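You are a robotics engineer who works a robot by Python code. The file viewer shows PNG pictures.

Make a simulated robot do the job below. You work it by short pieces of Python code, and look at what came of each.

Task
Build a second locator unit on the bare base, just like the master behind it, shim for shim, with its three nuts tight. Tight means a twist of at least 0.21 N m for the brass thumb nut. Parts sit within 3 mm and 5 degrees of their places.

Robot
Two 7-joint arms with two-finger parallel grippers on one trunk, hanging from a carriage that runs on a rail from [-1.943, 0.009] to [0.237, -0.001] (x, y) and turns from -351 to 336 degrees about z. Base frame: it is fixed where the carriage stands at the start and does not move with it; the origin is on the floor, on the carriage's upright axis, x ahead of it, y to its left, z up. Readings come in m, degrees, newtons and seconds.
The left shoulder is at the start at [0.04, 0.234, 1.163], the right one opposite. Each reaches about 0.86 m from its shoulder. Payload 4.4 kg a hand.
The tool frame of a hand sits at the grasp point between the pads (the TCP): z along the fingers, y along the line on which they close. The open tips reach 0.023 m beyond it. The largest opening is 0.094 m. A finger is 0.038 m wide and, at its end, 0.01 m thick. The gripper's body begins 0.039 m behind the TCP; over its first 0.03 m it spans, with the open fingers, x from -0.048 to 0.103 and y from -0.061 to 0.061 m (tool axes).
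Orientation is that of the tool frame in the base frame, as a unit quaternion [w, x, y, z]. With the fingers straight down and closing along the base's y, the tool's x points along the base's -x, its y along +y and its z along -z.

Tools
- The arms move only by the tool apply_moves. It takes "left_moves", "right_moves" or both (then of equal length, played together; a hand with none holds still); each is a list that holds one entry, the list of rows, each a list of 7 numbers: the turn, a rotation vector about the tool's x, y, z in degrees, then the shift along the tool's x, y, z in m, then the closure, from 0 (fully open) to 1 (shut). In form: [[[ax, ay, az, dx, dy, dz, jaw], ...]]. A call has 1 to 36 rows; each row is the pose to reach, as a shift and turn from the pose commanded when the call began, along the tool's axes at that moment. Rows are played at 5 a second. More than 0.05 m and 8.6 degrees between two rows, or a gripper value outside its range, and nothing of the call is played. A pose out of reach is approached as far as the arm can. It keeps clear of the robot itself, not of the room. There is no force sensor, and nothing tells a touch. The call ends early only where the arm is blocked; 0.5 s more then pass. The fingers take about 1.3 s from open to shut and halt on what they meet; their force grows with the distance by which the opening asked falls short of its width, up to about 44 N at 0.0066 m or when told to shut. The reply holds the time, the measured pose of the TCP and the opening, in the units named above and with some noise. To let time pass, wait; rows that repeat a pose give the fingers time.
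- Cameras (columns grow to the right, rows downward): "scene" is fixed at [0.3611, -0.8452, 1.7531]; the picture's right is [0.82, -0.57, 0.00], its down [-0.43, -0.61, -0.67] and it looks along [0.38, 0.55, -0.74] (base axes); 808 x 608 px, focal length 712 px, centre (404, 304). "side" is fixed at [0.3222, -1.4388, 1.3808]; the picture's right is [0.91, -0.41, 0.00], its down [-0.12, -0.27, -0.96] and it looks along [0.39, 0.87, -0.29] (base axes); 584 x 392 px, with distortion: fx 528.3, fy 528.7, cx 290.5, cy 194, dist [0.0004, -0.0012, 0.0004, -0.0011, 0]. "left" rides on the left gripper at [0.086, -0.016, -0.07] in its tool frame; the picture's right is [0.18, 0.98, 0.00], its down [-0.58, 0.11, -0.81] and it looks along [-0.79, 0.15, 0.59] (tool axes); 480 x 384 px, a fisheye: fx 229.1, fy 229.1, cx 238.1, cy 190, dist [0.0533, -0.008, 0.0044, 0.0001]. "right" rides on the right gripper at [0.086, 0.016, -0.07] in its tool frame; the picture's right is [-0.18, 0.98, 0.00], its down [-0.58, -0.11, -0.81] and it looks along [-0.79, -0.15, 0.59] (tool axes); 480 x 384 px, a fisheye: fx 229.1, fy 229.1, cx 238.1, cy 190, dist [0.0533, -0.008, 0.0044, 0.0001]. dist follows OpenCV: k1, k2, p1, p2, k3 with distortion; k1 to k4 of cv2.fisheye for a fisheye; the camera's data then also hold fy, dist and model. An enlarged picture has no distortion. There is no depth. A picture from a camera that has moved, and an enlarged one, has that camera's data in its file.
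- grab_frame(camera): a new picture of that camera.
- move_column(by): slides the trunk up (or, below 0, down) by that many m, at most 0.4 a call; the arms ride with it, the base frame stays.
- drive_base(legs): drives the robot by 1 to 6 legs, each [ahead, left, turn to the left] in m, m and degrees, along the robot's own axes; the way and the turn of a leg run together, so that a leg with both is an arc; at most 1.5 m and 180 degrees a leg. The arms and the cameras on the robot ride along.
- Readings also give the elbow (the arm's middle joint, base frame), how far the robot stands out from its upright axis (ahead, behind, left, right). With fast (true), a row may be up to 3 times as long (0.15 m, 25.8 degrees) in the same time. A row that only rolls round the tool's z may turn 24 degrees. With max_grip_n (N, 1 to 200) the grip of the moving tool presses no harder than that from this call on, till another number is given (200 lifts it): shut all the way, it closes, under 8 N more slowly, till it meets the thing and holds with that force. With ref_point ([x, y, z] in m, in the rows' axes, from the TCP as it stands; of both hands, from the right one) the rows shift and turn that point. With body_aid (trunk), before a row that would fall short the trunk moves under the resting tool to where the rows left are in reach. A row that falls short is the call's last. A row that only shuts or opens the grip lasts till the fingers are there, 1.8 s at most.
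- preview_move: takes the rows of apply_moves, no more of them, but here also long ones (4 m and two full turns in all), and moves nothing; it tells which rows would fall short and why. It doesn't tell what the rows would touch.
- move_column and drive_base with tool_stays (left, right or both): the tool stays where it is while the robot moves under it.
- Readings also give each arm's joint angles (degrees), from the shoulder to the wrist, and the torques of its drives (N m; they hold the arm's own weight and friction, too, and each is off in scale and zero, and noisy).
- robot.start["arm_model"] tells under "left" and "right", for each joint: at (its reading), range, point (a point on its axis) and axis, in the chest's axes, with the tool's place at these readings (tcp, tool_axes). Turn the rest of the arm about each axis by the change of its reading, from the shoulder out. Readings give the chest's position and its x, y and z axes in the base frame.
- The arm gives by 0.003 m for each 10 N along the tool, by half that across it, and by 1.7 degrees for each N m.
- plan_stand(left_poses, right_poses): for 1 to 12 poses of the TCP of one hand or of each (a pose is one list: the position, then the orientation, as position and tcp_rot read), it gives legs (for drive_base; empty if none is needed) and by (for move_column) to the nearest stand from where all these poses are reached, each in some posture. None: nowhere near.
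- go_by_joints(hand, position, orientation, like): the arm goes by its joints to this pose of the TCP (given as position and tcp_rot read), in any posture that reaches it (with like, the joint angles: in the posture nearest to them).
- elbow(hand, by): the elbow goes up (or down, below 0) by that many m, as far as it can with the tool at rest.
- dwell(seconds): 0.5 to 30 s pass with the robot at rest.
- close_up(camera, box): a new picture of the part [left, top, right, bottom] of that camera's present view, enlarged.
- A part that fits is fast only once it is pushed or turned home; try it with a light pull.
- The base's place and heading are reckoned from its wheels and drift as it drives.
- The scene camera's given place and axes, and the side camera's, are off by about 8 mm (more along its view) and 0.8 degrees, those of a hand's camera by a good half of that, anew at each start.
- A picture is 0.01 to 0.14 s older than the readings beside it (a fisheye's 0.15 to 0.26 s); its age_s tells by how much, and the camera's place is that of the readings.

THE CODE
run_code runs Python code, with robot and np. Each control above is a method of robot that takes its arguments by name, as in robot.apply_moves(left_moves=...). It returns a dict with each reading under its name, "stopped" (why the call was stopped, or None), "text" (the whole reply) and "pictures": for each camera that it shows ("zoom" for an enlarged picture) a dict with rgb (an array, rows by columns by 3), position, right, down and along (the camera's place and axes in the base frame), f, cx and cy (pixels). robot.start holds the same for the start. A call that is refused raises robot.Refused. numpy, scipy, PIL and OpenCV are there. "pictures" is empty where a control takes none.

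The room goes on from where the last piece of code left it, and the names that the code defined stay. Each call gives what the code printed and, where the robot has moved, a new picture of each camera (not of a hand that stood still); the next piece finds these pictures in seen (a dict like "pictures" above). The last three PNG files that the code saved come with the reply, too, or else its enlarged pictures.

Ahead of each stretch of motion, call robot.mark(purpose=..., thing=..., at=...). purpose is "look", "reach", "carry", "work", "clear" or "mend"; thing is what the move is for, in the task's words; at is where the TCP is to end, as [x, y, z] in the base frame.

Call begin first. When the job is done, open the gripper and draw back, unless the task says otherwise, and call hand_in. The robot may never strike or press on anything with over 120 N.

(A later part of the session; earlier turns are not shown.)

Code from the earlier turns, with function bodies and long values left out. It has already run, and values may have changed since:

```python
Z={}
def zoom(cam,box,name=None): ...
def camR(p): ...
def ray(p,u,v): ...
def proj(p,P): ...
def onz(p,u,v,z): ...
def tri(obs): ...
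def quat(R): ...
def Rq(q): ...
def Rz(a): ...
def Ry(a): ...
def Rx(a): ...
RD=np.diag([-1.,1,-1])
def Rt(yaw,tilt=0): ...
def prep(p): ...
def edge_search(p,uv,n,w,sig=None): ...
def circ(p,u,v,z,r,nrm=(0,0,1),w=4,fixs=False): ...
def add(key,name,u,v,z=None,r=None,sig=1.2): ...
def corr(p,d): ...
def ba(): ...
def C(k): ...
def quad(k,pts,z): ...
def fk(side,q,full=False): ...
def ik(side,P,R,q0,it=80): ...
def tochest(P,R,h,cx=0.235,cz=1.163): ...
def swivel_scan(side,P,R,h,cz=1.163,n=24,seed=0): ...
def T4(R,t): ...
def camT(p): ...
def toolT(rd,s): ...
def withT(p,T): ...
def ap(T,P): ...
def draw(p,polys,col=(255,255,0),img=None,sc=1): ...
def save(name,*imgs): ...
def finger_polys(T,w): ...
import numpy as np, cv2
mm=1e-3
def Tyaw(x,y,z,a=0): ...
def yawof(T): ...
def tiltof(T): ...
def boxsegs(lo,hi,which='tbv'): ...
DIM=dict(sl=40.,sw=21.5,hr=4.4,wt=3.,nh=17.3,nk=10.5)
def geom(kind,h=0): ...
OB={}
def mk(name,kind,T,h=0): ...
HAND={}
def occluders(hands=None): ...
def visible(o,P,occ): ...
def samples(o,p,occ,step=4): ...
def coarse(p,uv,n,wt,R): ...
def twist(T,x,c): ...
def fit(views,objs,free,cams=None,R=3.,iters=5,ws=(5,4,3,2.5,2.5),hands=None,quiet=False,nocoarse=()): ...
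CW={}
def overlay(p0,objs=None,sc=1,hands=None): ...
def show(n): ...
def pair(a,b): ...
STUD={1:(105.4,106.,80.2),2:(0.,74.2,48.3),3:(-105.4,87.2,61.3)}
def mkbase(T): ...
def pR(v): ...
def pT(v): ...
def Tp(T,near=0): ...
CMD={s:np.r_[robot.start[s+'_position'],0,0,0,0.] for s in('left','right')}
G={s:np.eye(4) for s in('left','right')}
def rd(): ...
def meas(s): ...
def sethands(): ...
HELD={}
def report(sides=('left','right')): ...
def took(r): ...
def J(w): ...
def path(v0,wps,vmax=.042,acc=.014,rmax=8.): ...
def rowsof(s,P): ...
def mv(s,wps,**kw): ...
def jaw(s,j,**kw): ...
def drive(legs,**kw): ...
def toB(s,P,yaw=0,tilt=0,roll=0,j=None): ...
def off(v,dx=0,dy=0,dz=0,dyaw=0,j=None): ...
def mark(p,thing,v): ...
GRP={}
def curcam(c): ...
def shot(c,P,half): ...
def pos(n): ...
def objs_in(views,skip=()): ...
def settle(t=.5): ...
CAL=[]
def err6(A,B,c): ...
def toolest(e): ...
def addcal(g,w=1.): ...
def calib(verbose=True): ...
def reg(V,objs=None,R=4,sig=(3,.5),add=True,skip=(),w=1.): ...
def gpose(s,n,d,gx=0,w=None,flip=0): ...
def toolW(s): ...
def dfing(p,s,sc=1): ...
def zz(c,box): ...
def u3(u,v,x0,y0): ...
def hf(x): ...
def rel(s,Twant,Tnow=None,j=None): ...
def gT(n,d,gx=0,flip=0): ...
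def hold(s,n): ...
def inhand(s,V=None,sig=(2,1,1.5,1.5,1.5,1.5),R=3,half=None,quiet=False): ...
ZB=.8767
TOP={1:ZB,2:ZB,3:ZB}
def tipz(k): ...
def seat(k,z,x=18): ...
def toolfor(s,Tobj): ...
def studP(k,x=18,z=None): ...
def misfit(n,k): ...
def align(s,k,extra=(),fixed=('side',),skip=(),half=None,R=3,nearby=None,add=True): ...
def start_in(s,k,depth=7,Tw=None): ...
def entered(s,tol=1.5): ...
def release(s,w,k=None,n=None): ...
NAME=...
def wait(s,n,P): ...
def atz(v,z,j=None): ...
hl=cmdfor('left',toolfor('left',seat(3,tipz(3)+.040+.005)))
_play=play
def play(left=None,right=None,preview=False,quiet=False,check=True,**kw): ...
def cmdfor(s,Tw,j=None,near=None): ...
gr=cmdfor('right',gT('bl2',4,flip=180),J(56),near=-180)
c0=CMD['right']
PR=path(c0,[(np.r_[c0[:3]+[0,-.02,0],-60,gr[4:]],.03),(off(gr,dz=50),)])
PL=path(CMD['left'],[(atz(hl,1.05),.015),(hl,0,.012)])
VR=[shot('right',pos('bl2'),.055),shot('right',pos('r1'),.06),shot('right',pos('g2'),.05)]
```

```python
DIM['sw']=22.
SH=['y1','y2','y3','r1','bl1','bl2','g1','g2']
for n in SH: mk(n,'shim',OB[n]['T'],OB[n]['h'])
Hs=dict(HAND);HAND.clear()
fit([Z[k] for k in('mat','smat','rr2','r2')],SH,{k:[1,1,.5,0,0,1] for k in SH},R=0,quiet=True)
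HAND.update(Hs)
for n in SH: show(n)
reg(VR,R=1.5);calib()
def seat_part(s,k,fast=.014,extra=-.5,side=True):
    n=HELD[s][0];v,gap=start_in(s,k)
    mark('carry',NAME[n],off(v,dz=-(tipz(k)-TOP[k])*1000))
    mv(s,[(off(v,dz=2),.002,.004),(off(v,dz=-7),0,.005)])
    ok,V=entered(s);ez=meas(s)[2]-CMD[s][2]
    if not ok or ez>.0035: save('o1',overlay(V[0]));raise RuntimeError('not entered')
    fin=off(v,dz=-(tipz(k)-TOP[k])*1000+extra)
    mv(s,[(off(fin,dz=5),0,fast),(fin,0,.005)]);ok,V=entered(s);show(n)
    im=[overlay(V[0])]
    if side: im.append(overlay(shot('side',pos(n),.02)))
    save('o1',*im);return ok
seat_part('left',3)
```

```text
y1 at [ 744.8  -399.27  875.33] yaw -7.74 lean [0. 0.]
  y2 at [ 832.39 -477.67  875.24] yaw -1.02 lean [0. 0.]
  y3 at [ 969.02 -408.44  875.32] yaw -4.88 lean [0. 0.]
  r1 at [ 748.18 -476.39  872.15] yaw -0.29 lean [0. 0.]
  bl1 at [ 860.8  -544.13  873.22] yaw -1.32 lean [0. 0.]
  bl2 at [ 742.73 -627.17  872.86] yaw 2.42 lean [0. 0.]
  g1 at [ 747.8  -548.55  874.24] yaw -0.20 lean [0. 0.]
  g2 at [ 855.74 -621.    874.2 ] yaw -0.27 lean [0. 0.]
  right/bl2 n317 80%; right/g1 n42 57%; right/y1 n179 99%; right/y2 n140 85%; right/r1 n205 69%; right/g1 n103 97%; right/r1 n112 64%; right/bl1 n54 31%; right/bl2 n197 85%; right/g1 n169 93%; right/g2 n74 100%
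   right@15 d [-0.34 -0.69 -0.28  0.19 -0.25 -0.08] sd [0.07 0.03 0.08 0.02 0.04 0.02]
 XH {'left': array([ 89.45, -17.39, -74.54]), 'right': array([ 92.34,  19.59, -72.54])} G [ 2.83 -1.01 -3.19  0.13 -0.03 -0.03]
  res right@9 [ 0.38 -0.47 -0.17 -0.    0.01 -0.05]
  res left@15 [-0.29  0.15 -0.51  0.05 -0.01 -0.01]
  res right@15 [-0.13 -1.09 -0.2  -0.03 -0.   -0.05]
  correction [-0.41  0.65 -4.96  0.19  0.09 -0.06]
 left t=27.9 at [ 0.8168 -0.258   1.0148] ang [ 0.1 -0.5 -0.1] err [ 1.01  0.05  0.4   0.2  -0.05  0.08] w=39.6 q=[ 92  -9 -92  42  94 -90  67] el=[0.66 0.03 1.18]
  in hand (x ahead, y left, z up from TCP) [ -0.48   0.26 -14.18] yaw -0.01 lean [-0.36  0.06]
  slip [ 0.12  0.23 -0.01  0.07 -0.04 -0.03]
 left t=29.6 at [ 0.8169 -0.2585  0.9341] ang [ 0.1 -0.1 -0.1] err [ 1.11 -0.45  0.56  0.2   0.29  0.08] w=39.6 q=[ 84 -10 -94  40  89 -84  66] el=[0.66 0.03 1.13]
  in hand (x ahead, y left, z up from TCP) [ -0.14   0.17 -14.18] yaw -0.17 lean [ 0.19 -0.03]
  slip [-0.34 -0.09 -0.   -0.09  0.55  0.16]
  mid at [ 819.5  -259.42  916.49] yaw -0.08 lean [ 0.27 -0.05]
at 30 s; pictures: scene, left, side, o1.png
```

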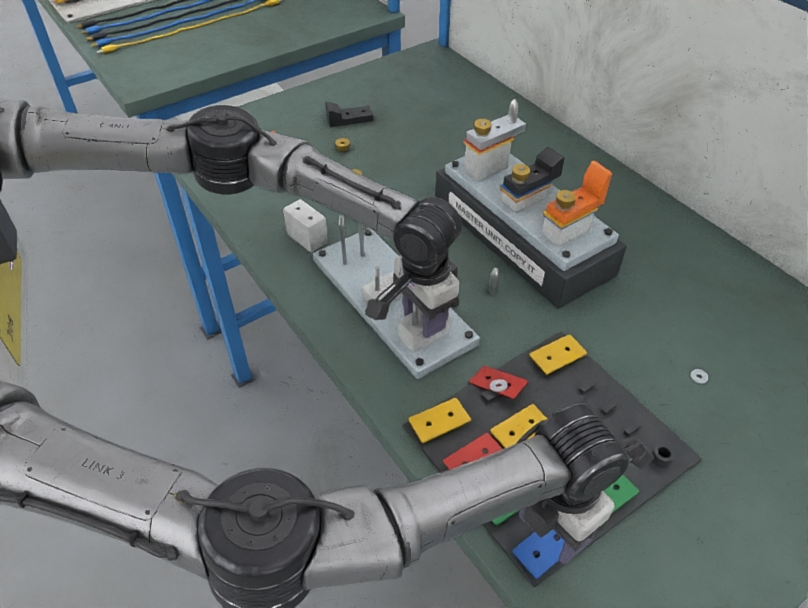

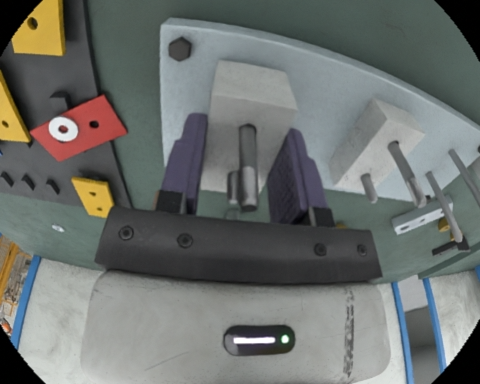

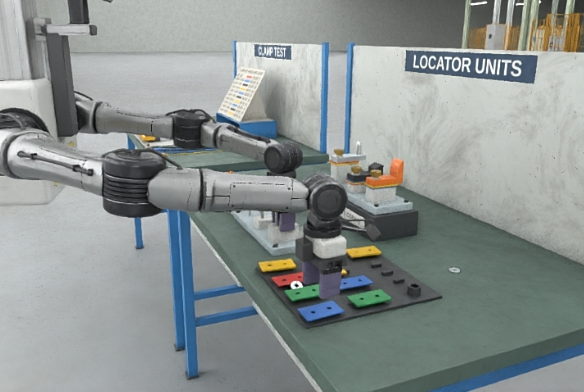

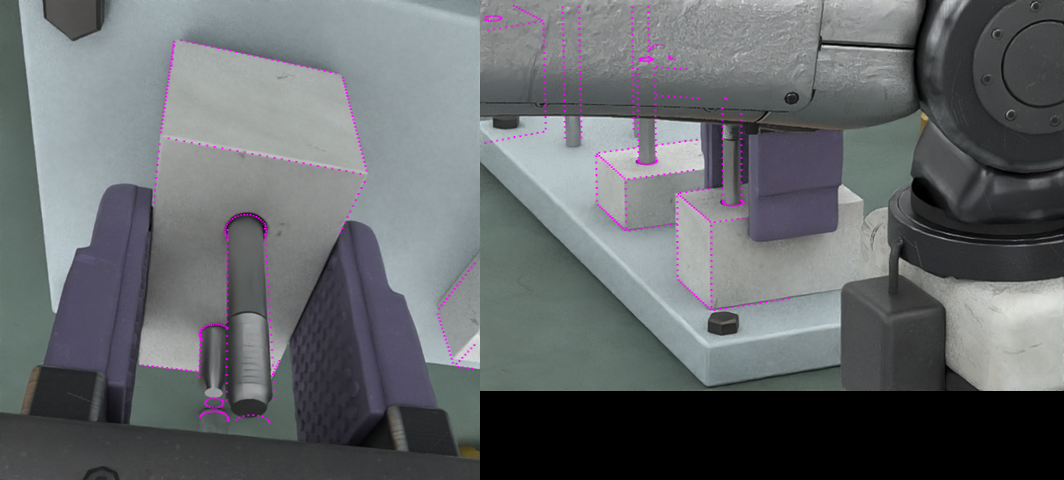

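```python
gr=rel('right',gT('bl2',4,flip=180))
gl=cmdfor('left',gT('tall',9),J(58));c0=off(CMD['left'],j=J(58))
PL=path(c0,[(atz(c0,1.03),.03),(atz(gl,1.03),.05),(off(gl,dz=15),0,.025),(gl,0,.008)])
PR=path(CMD['right'],[(off(gr,dz=10),0,.015),(gr,0,.005)]);PR=wait('right',max(len(PL)-len(PR)-2,0),PR)
release('left',58,3)
mark('reach','tall block and blue shim',gl)
play(left=PL,right=PR)
play(left=[off(CMD['left'],j=1)],right=[off(CMD['right'],j=1)],max_grip_n=30)
OB['bl2']['T']=OB['bl2']['T']
hold('left','tall');hold('right','bl2')
def inhand(s,V=None,sig=(2,2,1.5,1.5,1.5,1.5),R=3,half=None,quiet=False):
    n=HELD[s][0];g=curcam(s);OB[n]['T']=toolW(s)@HELD[s][1];HAND[s]=(toolW(s),HAND[s][1])
    small=OB[n]['kind'] in('washer','nut','pin')
    V=V or [shot(s,pos(n)+toolW(s)[:3,0]*(0 if small else .008),half or (.022 if small else .055))]
    fit(V,[n],{n:sig},R=R,quiet=quiet);HELD[s]=(n,np.linalg.inv(toolW(s))@OB[n]['T']);T=T4(RD,[0,0,0])@HELD[s][1]
    print('  in hand (ahead, left, up from TCP)',(T[:3,3]*1000).round(2),'yaw %.2f'%yawof(T),'lean',tiltof(T).round(2));return V
A=inhand('left');B=inhand('right');save('o1',overlay(A[0]),overlay(B[0]))
```

```text
left t=36.2 at [0.7869 0.0679 0.9333] ang [-80.9  -0.    0. ] err [-0.47  0.99  0.    0.01 -0.12  0.05] w=57.8 q=[ 84  45 -94 104  84 -83  -6] el=[0.67 0.37 1.14]
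 right t=36.2 at [ 0.7383 -0.6267  0.896 ] ang [-177.7    0.     0.3] err [-2.7  -0.53  0.2  -0.01  0.01 -0.1 ] w=55.7 q=[ 80  43 -92  48 -90  78 -12] el=[ 0.43 -0.54  1.12]
 left t=38.2 at [0.7867 0.0679 0.9333] ang [-80.9  -0.    0. ] err [-0.67  0.99  0.    0.01 -0.12  0.05] w=39.6 q=[ 84  45 -94 104  83 -83  -6] el=[0.67 0.37 1.14]
 right t=38.2 at [ 0.7383 -0.626   0.8955] ang [-177.7    0.     0.3] err [-2.7   0.17 -0.3  -0.01  0.01 -0.1 ] w=43.1 q=[ 80  43 -92  48 -90  78 -12] el=[ 0.43 -0.54  1.12]
  left/tall n247 92%
   tall d [-0.2  -0.4  -0.1  -0.15  0.09  0.07] sd [0.07 0.09 0.13 0.09 0.11 0.12]
  in hand (ahead, left, up from TCP) [  1.49   0.23 -14.11] yaw 0.06 lean [-0.26  0.17]
  right/bl2 n198 84%
   bl2 d [-1.26 -0.18 -0.64  3.14 -0.02 -0.18] sd [0.18 0.06 0.2  0.4  0.17 0.12]
  in hand (ahead, left, up from TCP) [ -0.54   0.35 -18.97] yaw 179.97 lean [0.12 3.35]
at 38 s; pictures: scene, right, left, side, o1.png
```

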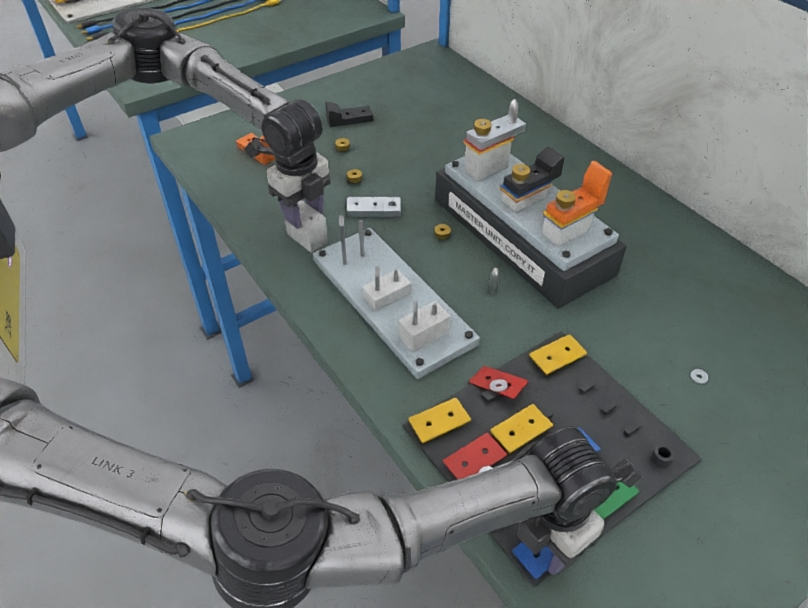

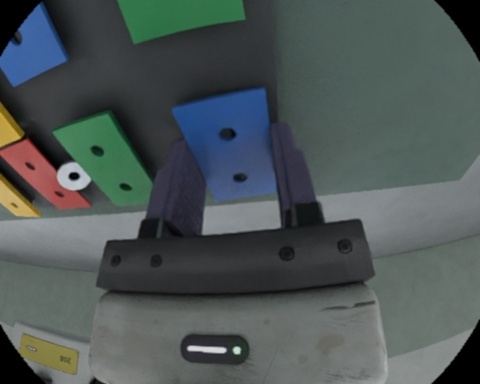

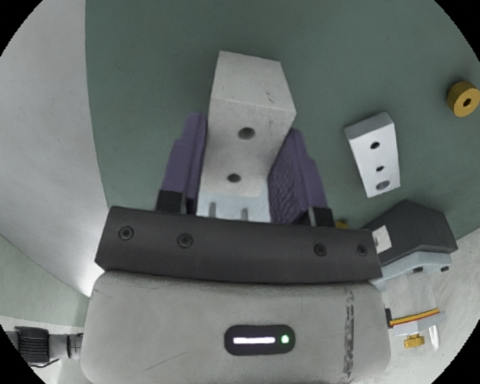

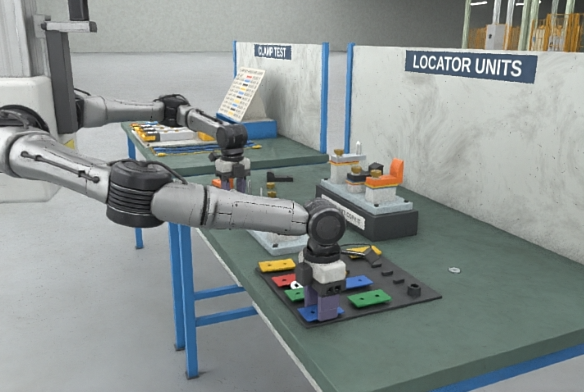

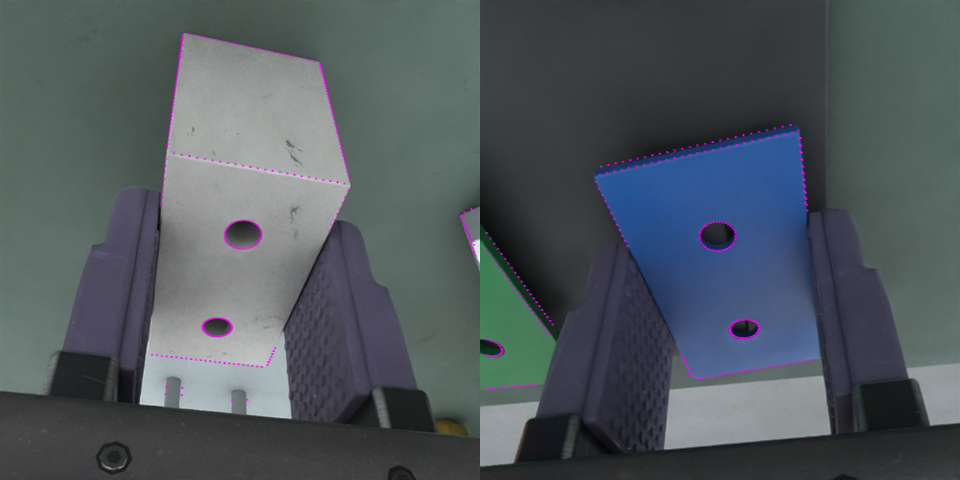

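```python
TH=dict(y1=4.7,y2=4.7,y3=4.7,r1=1.6,r2=1.6,bl1=2.6,bl2=2.6,g1=3.6,g2=3.6)
for n in SH: mk(n,'shim',OB[n]['T'],TH[n])
def hgt(n): return dict(washer=DIM['wt'],nut=DIM['nh'],block=OB[n]['h'],shim=OB[n]['h']).get(OB[n]['kind'],16)
def target(s,k,zb):
    """tool pose (W) that puts the held part's holes on the studs of station k with its underside at zb"""
    n=HELD[s][0];kind=OB[n]['kind'];Tw=seat(k,zb+hgt(n)*mm,0 if kind in('washer','nut') else 18)
    if kind=='shim':
        Tt=toolfor(s,Tw);v=Tp(Tt,CMD[s][3]);v[5]=0
        if abs(v[4])<1: v[4]=0
        R=pR(v);return T4(R,Tw[:3,3]-R@HELD[s][1][:3,3])
    return toolfor(s,Tw)
def start_in(s,k):
    v=rel(s,target(s,k,tipz(k)));print('  correction',np.r_[(v-CMD[s])[:3]*1000,(v-CMD[s])[3:6]].round(2));return v,0
hl=cmdfor('left',target('left',1,tipz(1)+.005));hr=cmdfor('right',target('right',3,tipz(3)+.006));print(hl,hr)
c0=CMD['left'];PL=path(c0,[(atz(c0,1.0),.03),(np.r_[c0[:2]+[.005,-.02],hl[2]+.012,-50,hl[4:]],.03),(off(hl,dz=12),.012),(hl,0,.01)])
c0=CMD['right'];PR=path(c0,[(atz(c0,.96),.04),(off(hr,dy=-110,dx=-20,dz=18),.05),(off(hr,dz=18),.015),(hr,0,.01)])
mark('carry','tall block and blue shim onto their studs',hl)
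play(left=PL,right=PR);settle()
def align(s,k,extra=(),fixed=(),skip=(),half=None,R=3,nearby=None,add=True,nm='o1'):
    n=HELD[s][0];g=curcam(s);small=OB[n]['kind'] in('washer','nut','pin')
    Vh=shot(s,pos(n)+toolW(s)[:3,0]*(0 if small else .012)-[0,0,.008],half or (.035 if small else .06))
    V=[shot(s,studP(j,z=(TOP[j]-ZB)*500+STUD[j][1]*.4),.055) for j in (nearby or (1,2,3)) if j!=k]+[shot(s,P,h) for P,h in extra]
    reg(V+[Vh],R=R,skip=skip,add=add);inhand(s,[Vh],R=2);misfit(n,k)
    F=[shot(c,pos(n)-[0,0,.015],.02) for c in fixed]
    if F:
        T0=OB[n]['T'].copy();fit(F+[Vh],[n],{n:(1,1,1,.5,.5,.5)},R=1.5);misfit(n,k);OB[n]['T']=T0
    save(nm,overlay(Vh),*[overlay(p) for p in V[:2 if not F else 1]+F])
    return Vh,V,F
align('left',1,extra=[(pos('silver'),.06)]);align('right',3,extra=[(pos('y1'),.06)],nm='o2');calib()
```

```text
[ 0.8162 -0.0475  1.0649 -0.3464 -0.2898  0.0371  1.    ] [   0.8159   -0.2579    0.9951 -180.2657    0.0311    0.1312    1.    ]
 left t=43.0 at [ 0.8158 -0.0482  1.067 ] ang [-0.6 -0.5 -0. ] err [-0.35 -0.67  2.09 -0.23 -0.17 -0.04] w=40.0 q=[ 95  27 -89  87  95 -94  75] el=[0.71 0.26 1.21]
 right t=43.0 at [ 0.8128 -0.2571  0.9962] ang [-180.     0.5    0. ] err [-3.15  0.77  1.15  0.27  0.43 -0.13] w=43.1 q=[ 89  20 -92  72 -90  88  37] el=[ 0.53 -0.43  1.17]
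  left/mid n96 71%; left/short n216 83%; left/base n92 55%; left/mid n123 78%; left/short n65 92%; left/base n79 62%; left/silver n170 78%; left/nut1 n137 72%; left/short n83 87%; left/silver n62 85%; left/nut1 n81 91%; left/base n57 56%
   left@22 d [1.59 0.8  0.89 0.01 0.21 0.05] sd [0.25 0.15 0.1  0.04 0.08 0.02]
  left/tall n225 68%
   tall d [ 0.16  0.01 -0.07  0.02  0.14 -0.07] sd [0.15 0.07 0.17 0.24 0.14 0.15]
  in hand (ahead, left, up from TCP) [  1.64   0.24 -14.17] yaw -0.01 lean [-0.12  0.15]
  hole - stud tip [ 0.46 -0.32  7.56] [ 0.46 -0.47 33.04] yaw -0.25 lean [0.52 0.01]
  right/short n37 86%; right/base n168 73%; right/short n236 66%; right/base n168 73%; right/y1 n237 100%; right/r1 n160 91%; right/mid n116 35%; right/short n107 62%; right/base n54 79%
   right@22 d [ 0.7   0.32 -0.06 -0.21 -0.09 -0.05] sd [0.08 0.07 0.04 0.02 0.05 0.01]
  right/bl2 n182 90%
   bl2 d [-0.29  0.07 -0.49  0.52  0.1  -0.06] sd [0.2  0.08 0.23 0.41 0.19 0.15]
  in hand (ahead, left, up from TCP) [ -0.26   0.27 -19.46] yaw 179.92 lean [0.02 3.87]
  hole - stud tip [-2.86  1.26  6.7 ] [-2.86  1.36 32.4 ] yaw 0.16 lean [ 0.31 -3.79]
 XH {'left': array([ 89.26, -17.38, -74.68]), 'right': array([ 92.36,  19.49, -72.5 ])} G [ 2.97 -0.92 -3.06  0.12 -0.04 -0.05]
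  res right@15 [-0.13 -1.27 -0.33  0.01  0.01 -0.03]
  res left@22 [0.95 0.25 0.79 0.   0.18 0.04]
  res right@22 [-0.07  0.19  0.04 -0.1  -0.01 -0.05]
at 44 s; pictures: scene, right, left, side, o1.png, o2.png
```

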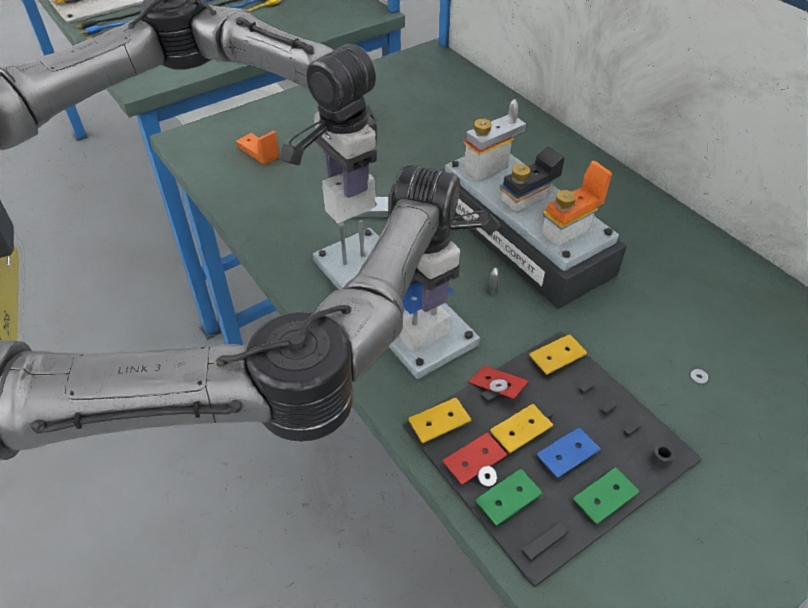

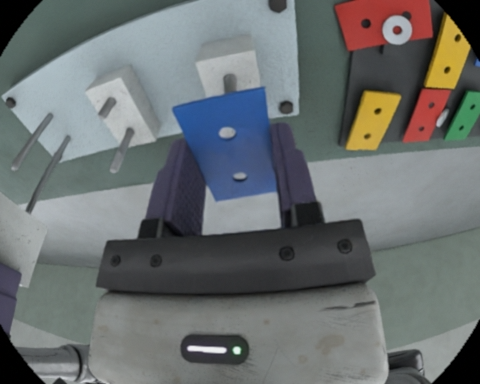

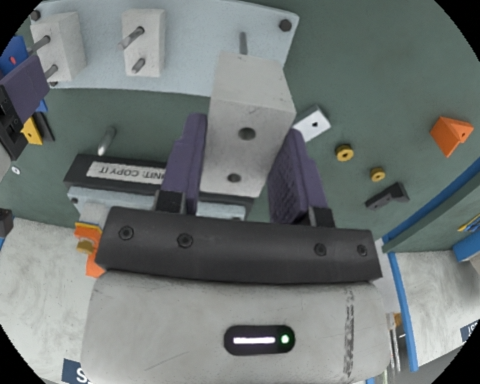

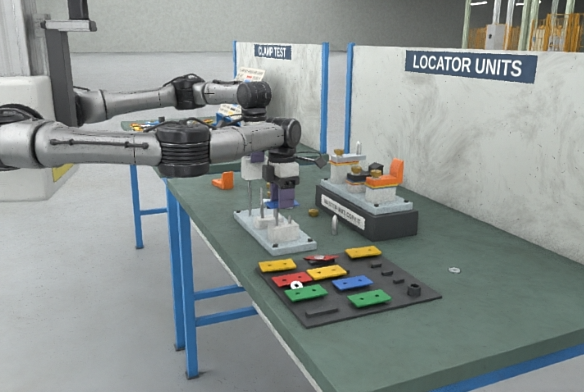

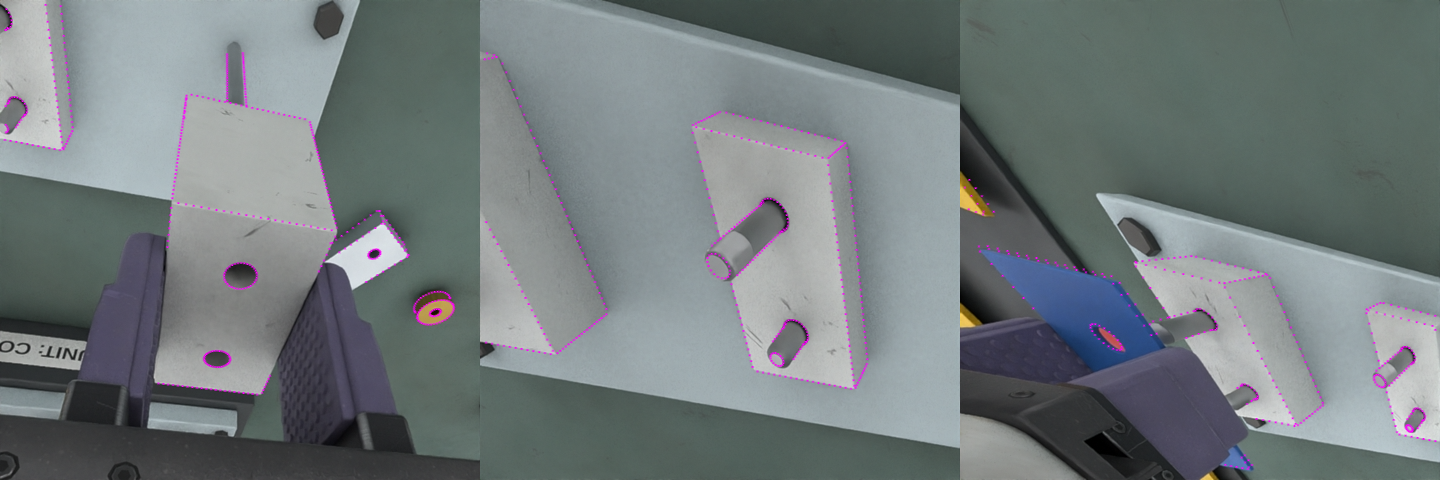

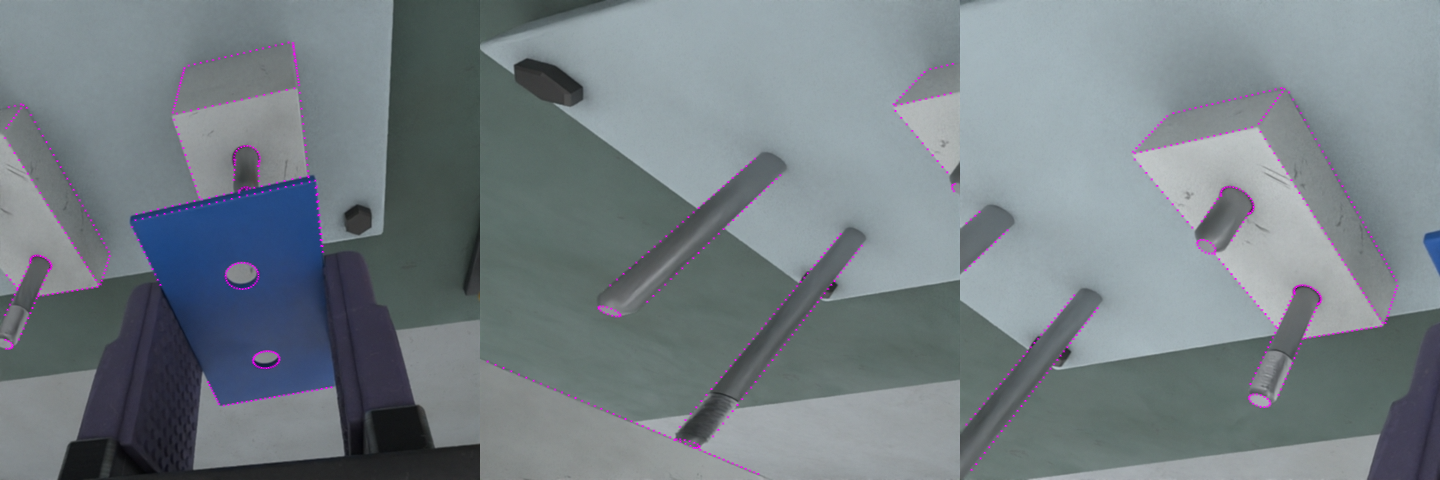

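```python
CMD['right'][:3]+=np.array([-2,.2,.3])*mm
F=shot('scene',pos('tall')-[0,0,.05],.02);T0=OB['tall']['T'].copy();OB['tall']['T']=toolW('left')@HELD['left'][1]
fit([F],['tall'],{'tall':(1,1,.4,.3,.3,.3)},R=1.5);misfit('tall',1);im=overlay(F);OB['tall']['T']=T0
v,_=start_in('right',3);mark('carry','blue shim',v)
mv('right',[(off(v,dz=2.5),0,.004)]);settle()
align('right',3,nearby=(2,),extra=[(pos('y1'),.06)],nm='o2');save('o1',im)
```

```text
scene/tall n274 82%
   tall d [-0.53  0.73 -0.44  0.34 -0.15  0.05] sd [0.2  0.36 0.32 0.13 0.1  0.14]
  hole - stud tip [0.03 0.69 7.01] [ 0.03  0.55 32.61] yaw -0.22 lean [ 0.31 -0.33]
  correction [ 2.75 -1.11 -6.65 -0.15 -0.34 -0.05]
 right t=45.0 at [ 0.8165 -0.2588  0.9914] ang [-180.6   -0.3    0.1] err [-0.2  -0.02  0.2  -0.15 -0.04  0.03] w=43.1 q=[ 89  19 -92  71 -91  87  37] el=[ 0.54 -0.43  1.17]
  right/short n241 66%; right/base n170 74%; right/y1 n237 100%; right/r1 n156 86%; right/mid n126 44%; right/short n107 59%; right/base n41 80%
   right@24 d [ 0.57  0.12 -0.1   0.07  0.09  0.03] sd [0.1  0.09 0.05 0.03 0.06 0.02]
  right/bl2 n181 91%
   bl2 d [-0.02  0.07 -0.04 -0.02  0.05  0.  ] sd [0.19 0.08 0.22 0.41 0.18 0.15]
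  in hand (ahead, left, up from TCP) [ -0.24   0.2  -19.5 ] yaw 179.92 lean [-0.03  3.85]
  hole - stud tip [1.33 0.15 1.99] [ 1.32 -0.07 28.05] yaw -0.35 lean [-0.31 -3.93]
at 45 s; pictures: scene, right, side, o2.png, o1.png
```

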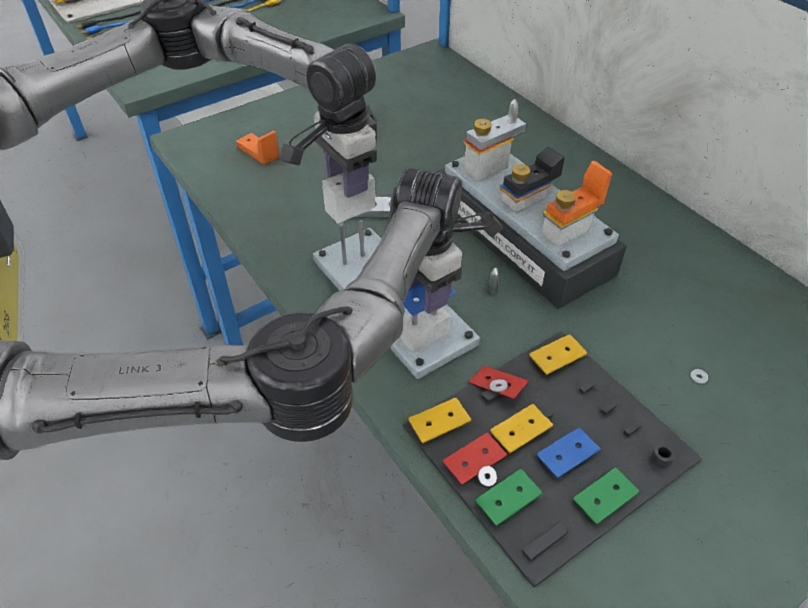

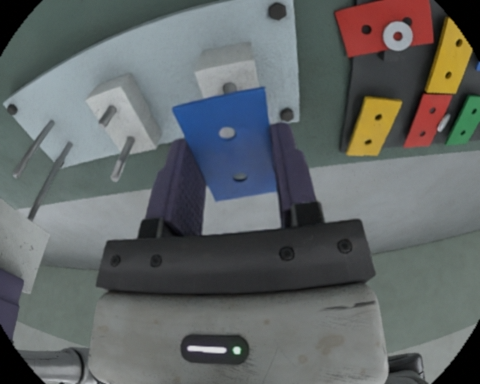

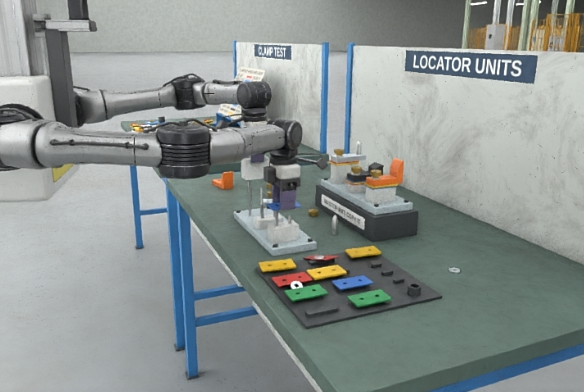

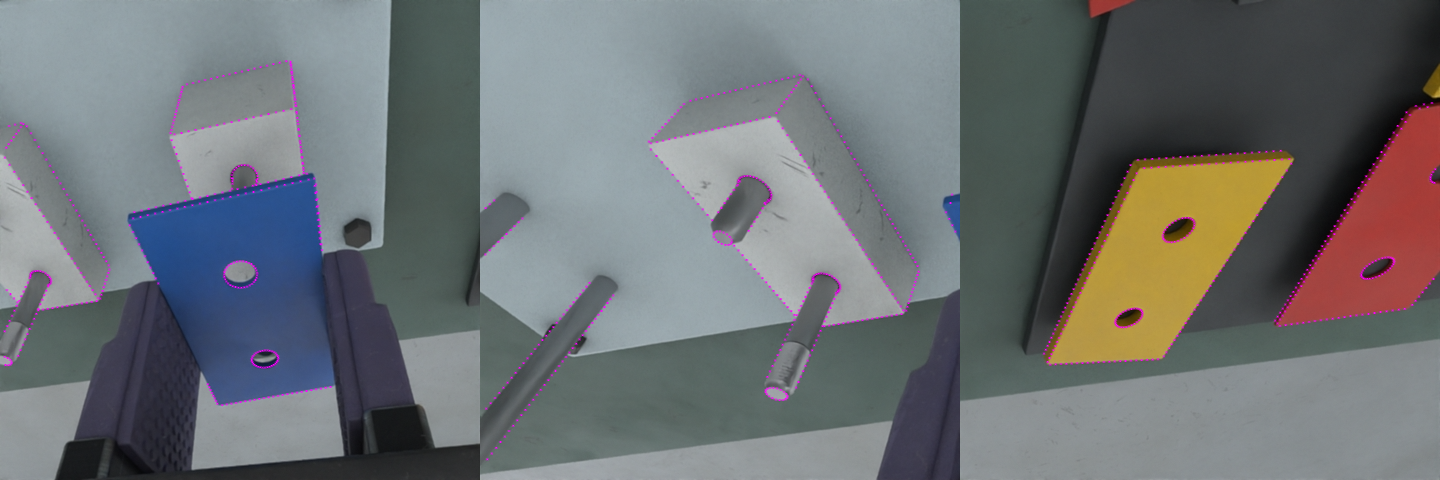

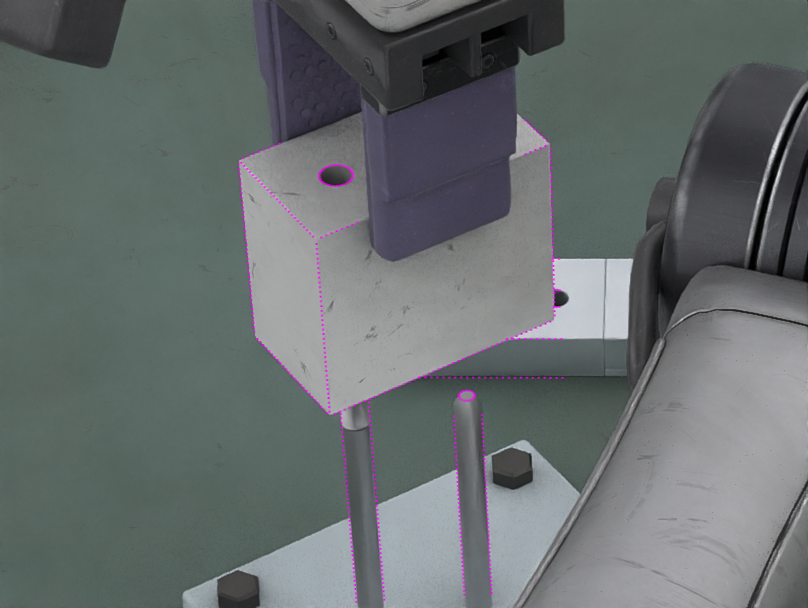

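```python
def keep(s):
    g=curcam(s);old=[k for k in GRP if GRP[k]['side']==s and k!=g and any(e['g']==k for e in CAL)][-1]
    assert np.allclose(GRP[old]['cmd'][3:6],CMD[s][3:6]);CW[g]=CW[old].copy()
keep('left');g=curcam('left');CW[g]=twist(CW[g],np.r_[-.00025,.0004,-.0002,np.radians([.12,-.12,0])],pos('tall'))
def seat_parts(jobs,fast=.014,side=True):
    vs={s:start_in(s,k)[0] for s,(k,ex) in jobs.items()};s0=list(jobs)[0]
    fin={s:off(vs[s],dz=-(tipz(k)-TOP[k])*1000+ex) for s,(k,ex) in jobs.items()}
    mark('carry',' and '.join(NAME[HELD[s][0]] for s in jobs),fin[s0])
    play(**{s:path(CMD[s],[(off(v,dz=min(2,(CMD[s][2]-v[2])*600)),.002,.003),(off(v,dz=-7),0,.005)]) for s,v in vs.items()})
    for s in jobs:
        ok,V=entered(s);ez=meas(s)[2]-CMD[s][2]
        if not ok or ez>.0035: save('o1',overlay(V[0]));raise RuntimeError('not entered '+s)
    play(**{s:path(CMD[s],[(off(f,dz=4),0,fast),(f,0,.005)]) for s,f in fin.items()});im=[]
    for s in jobs:
        ok,V=entered(s);show(HELD[s][0]);im.append(overlay(V[0]))
    save('o1',*im)
seat_parts({'left':(1,-.5),'right':(3,1.)})
```

```text
correction [-0.73  0.06 -7.15  0.28  0.35 -0.1 ]
  correction [-1.21  0.16 -2.06  0.35  0.29  0.08]
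 left t=46.6 at [ 0.8143 -0.0489  1.0519] ang [0.  0.1 0. ] err [-1.12 -1.43  1.14  0.07  0.06  0.06] w=40.0 q=[ 94  27 -90  88  93 -92  76] el=[0.7  0.26 1.2 ]
 right t=46.6 at [ 0.8148 -0.2584  0.9837] ang [-180.     0.1    0.3] err [-0.69  0.22  1.56  0.07  0.13  0.18] w=43.1 q=[ 88  19 -92  71 -91  87  36] el=[ 0.54 -0.43  1.16]
  in hand (ahead, left, up from TCP) [  1.73   0.34 -14.09] yaw 0.06 lean [-0.02  0.23]
  slip [-0.09  0.1  -0.08  0.08  0.1  -0.07]
  in hand (ahead, left, up from TCP) [ -0.23   0.18 -19.58] yaw 179.87 lean [0.06 3.92]
  slip [-0.   -0.02  0.08  0.07  0.08  0.05]
 left t=48.7 at [ 0.8153 -0.0483  0.9537] ang [-0.3  0.2 -0.1] err [-0.12 -0.83  2.6  -0.27  0.17 -0.05] w=40.0 q=[ 85  27 -93  87  86 -84  76] el=[0.71 0.26 1.15]
 right t=48.7 at [ 0.8155 -0.2584  0.9433] ang [-180.     0.1    0.3] err [0.01 0.22 0.52 0.07 0.13 0.18] w=43.1 q=[ 85  19 -93  70 -93  84  36] el=[ 0.54 -0.42  1.14]
  in hand (ahead, left, up from TCP) [  2.07   0.24 -14.21] yaw -0.02 lean [0.34 0.13]
  slip [-0.34 -0.1   0.11 -0.09  0.36  0.08]
  tall at [820.46 -49.12 936.67] yaw -0.41 lean [0.08 0.12]
  in hand (ahead, left, up from TCP) [ -0.23   0.21 -19.53] yaw 179.83 lean [0.02 4.  ]
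  slip [-0.    0.03 -0.04  0.08 -0.05  0.04]
  bl2 at [ 818.56 -259.71  920.48] yaw -0.21 lean [ 0.06 -3.78]
at 49 s; pictures: scene, right, left, side, o1.png
```

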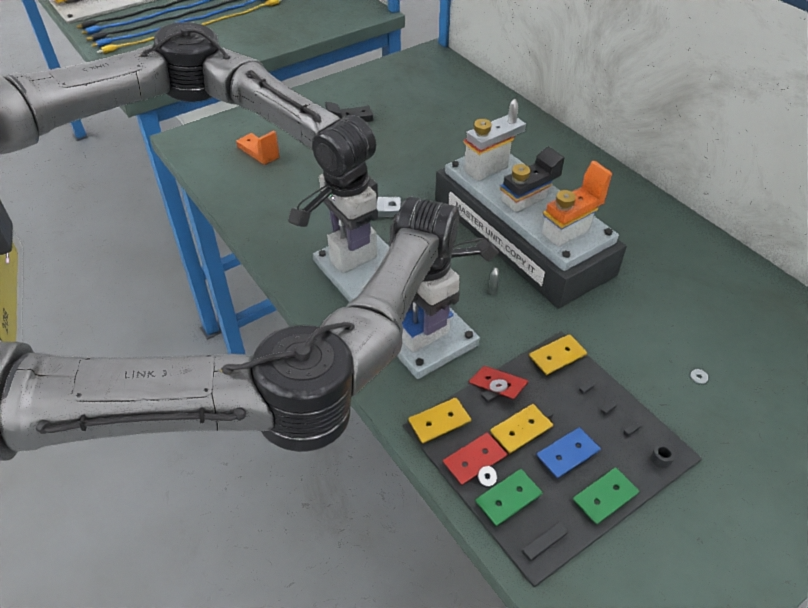

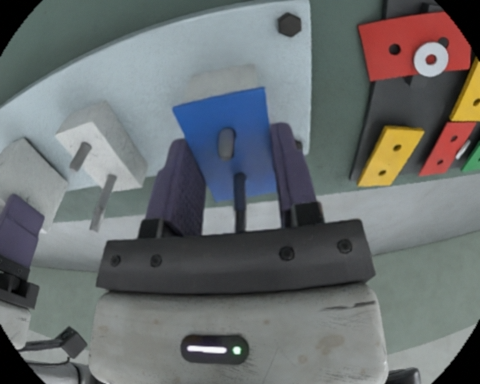

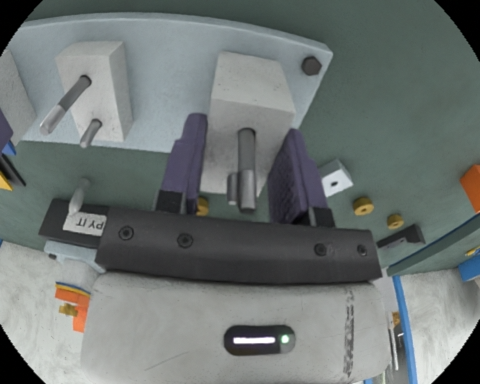

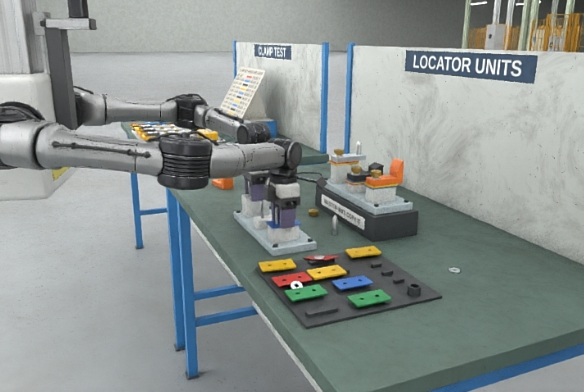

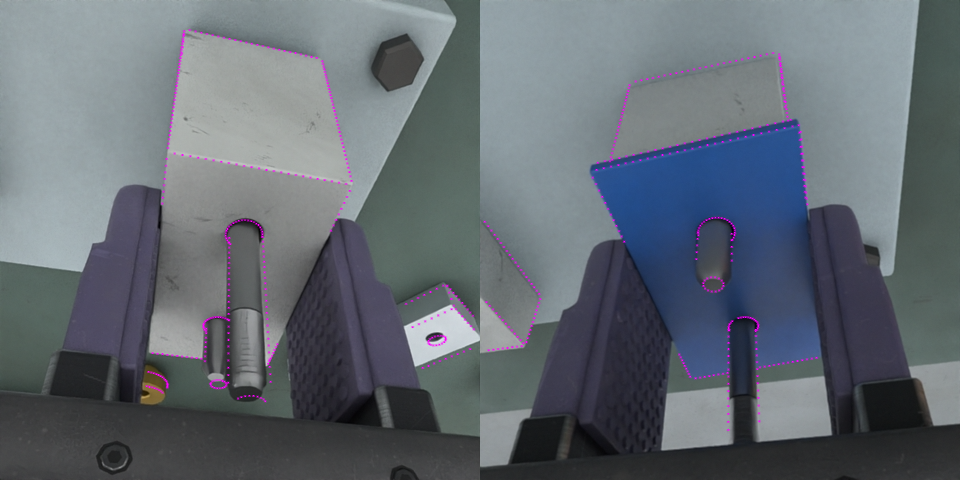

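```python
CMD['left'][:3]+=np.array([-.2,-.2,.9])*mm
def release(jobs):
    """jobs: side -> (opening, station)"""
    s0=list(jobs)[0];mark('clear',' and '.join(NAME[HELD[s][0]] for s in jobs),CMD[s0])
    play(**{s:[off(CMD[s],j=J(w))] for s,(w,k) in jobs.items()},quiet=True)
    for s,(w,k) in jobs.items():
        n=HELD.pop(s)[0]
        if k: TOP[k]+=hgt(n)*mm;OB[n]['T']=seat(k,TOP[k],0 if OB[n]['kind']=='washer' else 18)
def grip(jobs,f=30):
    play(**{s:[off(CMD[s],j=1)] for s in jobs},max_grip_n=f);im=[]
    for s,n in jobs.items(): hold(s,n);im.append(overlay(inhand(s)[0]))
    save('o1',*im)
def sync(PL,PR,endtogether=True):
    return wait('left',max(len(PR)-len(PL),0),PL),wait('right',max(len(PL)-len(PR),0),PR)
release({'left':(58,1),'right':(56,3)})
gl=cmdfor('left',gT('orange',11,15));c0=CMD['left']
PL=path(c0,[(atz(c0,1.035),.025),(atz(off(gl,dy=-130),1.035),.1),(off(gl,dz=75),.03),(off(gl,dz=15),0,.025),(gl,0,.008)])
gr=cmdfor('right',gT('y1',5,flip=180));c0=CMD['right']
PR=path(c0,[(atz(c0,1.015),.022),(atz(gr,1.015),.06),(off(gr,dz=12),0,.025),(gr,0,.006)])
mark('reach','orange locator and yellow shim',gl)
play(left=PL,right=PR)
grip({'left':'orange','right':'y1'})
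```

```text
left t=55.0 at [0.837  0.3563 0.885 ] ang [-78.6  -0.   -0.2] err [-0.97  0.22 -1.44 -0.01 -0.13 -0.1 ] w=58.0 q=[ 75  71 -93  90  85 -73 -44] el=[0.57 0.51 1.15]
 right t=55.0 at [ 0.7415 -0.3988  0.8971] ang [-187.8    0.2    0.1] err [-0.53 -0.4   0.13 -0.1   0.2   0.  ] w=56.1 q=[ 79  39 -93  82 -97  79  36] el=[ 0.45 -0.52  1.13]
 left t=57.2 at [0.837  0.3566 0.8858] ang [-78.7   0.1  -0.1] err [-0.97  0.52 -0.64 -0.17 -0.04 -0.03] w=40.0 q=[ 75  72 -93  90  85 -73 -44] el=[0.57 0.51 1.15]
 right t=57.2 at [ 0.7416 -0.3987  0.897 ] ang [-187.8    0.2    0.1] err [-0.43 -0.3   0.03 -0.1   0.2   0.  ] w=43.6 q=[ 79  39 -93  82 -97  79  36] el=[ 0.45 -0.52  1.13]
  left/orange n188 87%
   orange d [-0.01 -2.33 -0.05 -0.21 -0.18 -0.13] sd [0.08 0.1  0.17 0.2  0.47 0.16]
  in hand (ahead, left, up from TCP) [-12.     0.34 -11.42] yaw 0.03 lean [-0.28 -0.17]
  right/y1 n200 100%
   y1 d [-0.96 -0.42  0.37 -0.01  0.01 -0.1 ] sd [0.16 0.08 0.19 0.32 0.15 0.11]
  in hand (ahead, left, up from TCP) [  0.45   0.19 -17.67] yaw -180.00 lean [ 0.2  -0.01]
at 57 s; pictures: scene, right, left, side, o1.png
```

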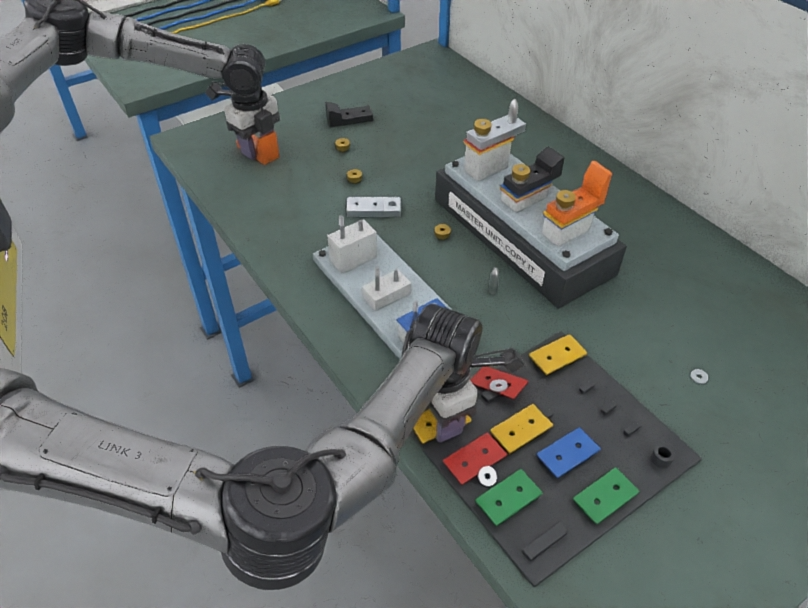

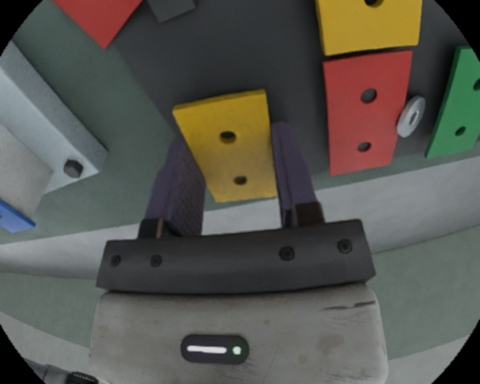

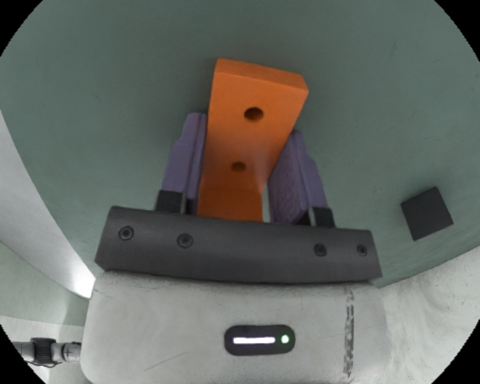

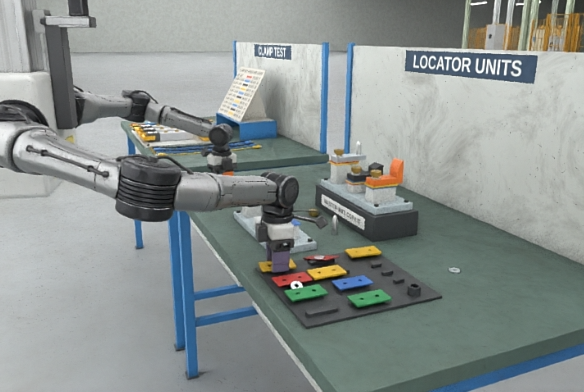

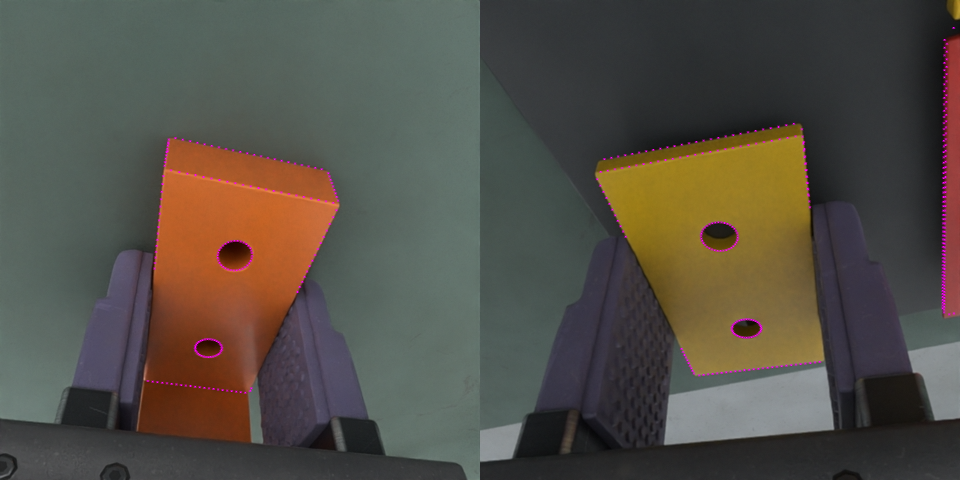

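```python
hr=cmdfor('right',target('right',3,tipz(3)+.005))
c0=CMD['right'];PR=path(c0,[(atz(c0,hr[2]+.016),.06),(off(hr,dz=16),.015),(hr,0,.008)])
c0=CMD['left'];wl=toB('left',[.83,.12,1.04],0);PL=path(c0,[(off(c0,dz=110),.07),(wl,)])
mark('carry','yellow shim onto the near studs',hr)
play(left=PL,right=PR);settle()
align('right',3,extra=[(pos('r1'),.06)]);calib()
```

```text
left t=60.8 at [0.8253 0.1236 1.0415] ang [-0.  -0.1 -0.2] err [-1.6   2.35 -0.96 -0.05 -0.08 -0.11] w=40.0 q=[ 86  50 -81 100  88 -96  65] el=[0.66 0.4  1.17]
 right t=60.8 at [ 0.8167 -0.2591  0.994 ] ang [-180.1    0.1    0.1] err [-0.14 -0.98 -0.71  0.15  0.08 -0.01] w=43.6 q=[ 87  19 -89  70 -93  89  36] el=[ 0.54 -0.42  1.17]
  right/tall n274 74%; right/short n27 96%; right/base n96 70%; right/tall n150 72%; right/short n237 67%; right/base n105 67%; right/y2 n139 97%; right/r1 n184 80%; right/g1 n166 100%; right/mid n48 8%; right/short n106 60%; right/bl2 n93 46%; right/base n42 88%
   right@31 d [ 0.44  0.87  0.36 -0.01  0.13 -0.04] sd [0.07 0.06 0.03 0.01 0.04 0.01]
  right/y1 n179 99%
   y1 d [-0.29  0.07 -0.37  0.06  0.17  0.01] sd [0.2  0.07 0.22 0.39 0.18 0.14]
  in hand (ahead, left, up from TCP) [  0.74   0.13 -18.04] yaw -179.99 lean [0.03 0.05]
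  hole - stud tip [-0.08 -0.23  4.34] [-0.08 -0.15 30.12] yaw 0.13 lean [0.18 0.07]
 XH {'left': array([ 89.29, -17.4 , -74.67]), 'right': array([ 92.4 ,  19.47, -72.45])} G [ 2.95 -0.9  -3.11  0.12 -0.02 -0.05]
  res right@22 [-0.1   0.16  0.1  -0.09 -0.04 -0.06]
  res right@24 [-0.2  -0.28  0.15 -0.02  0.01  0.02]
  res right@31 [ 0.26  0.36 -0.43  0.01  0.06 -0.01]
at 61 s; pictures: scene, right, left, side, o1.png
```

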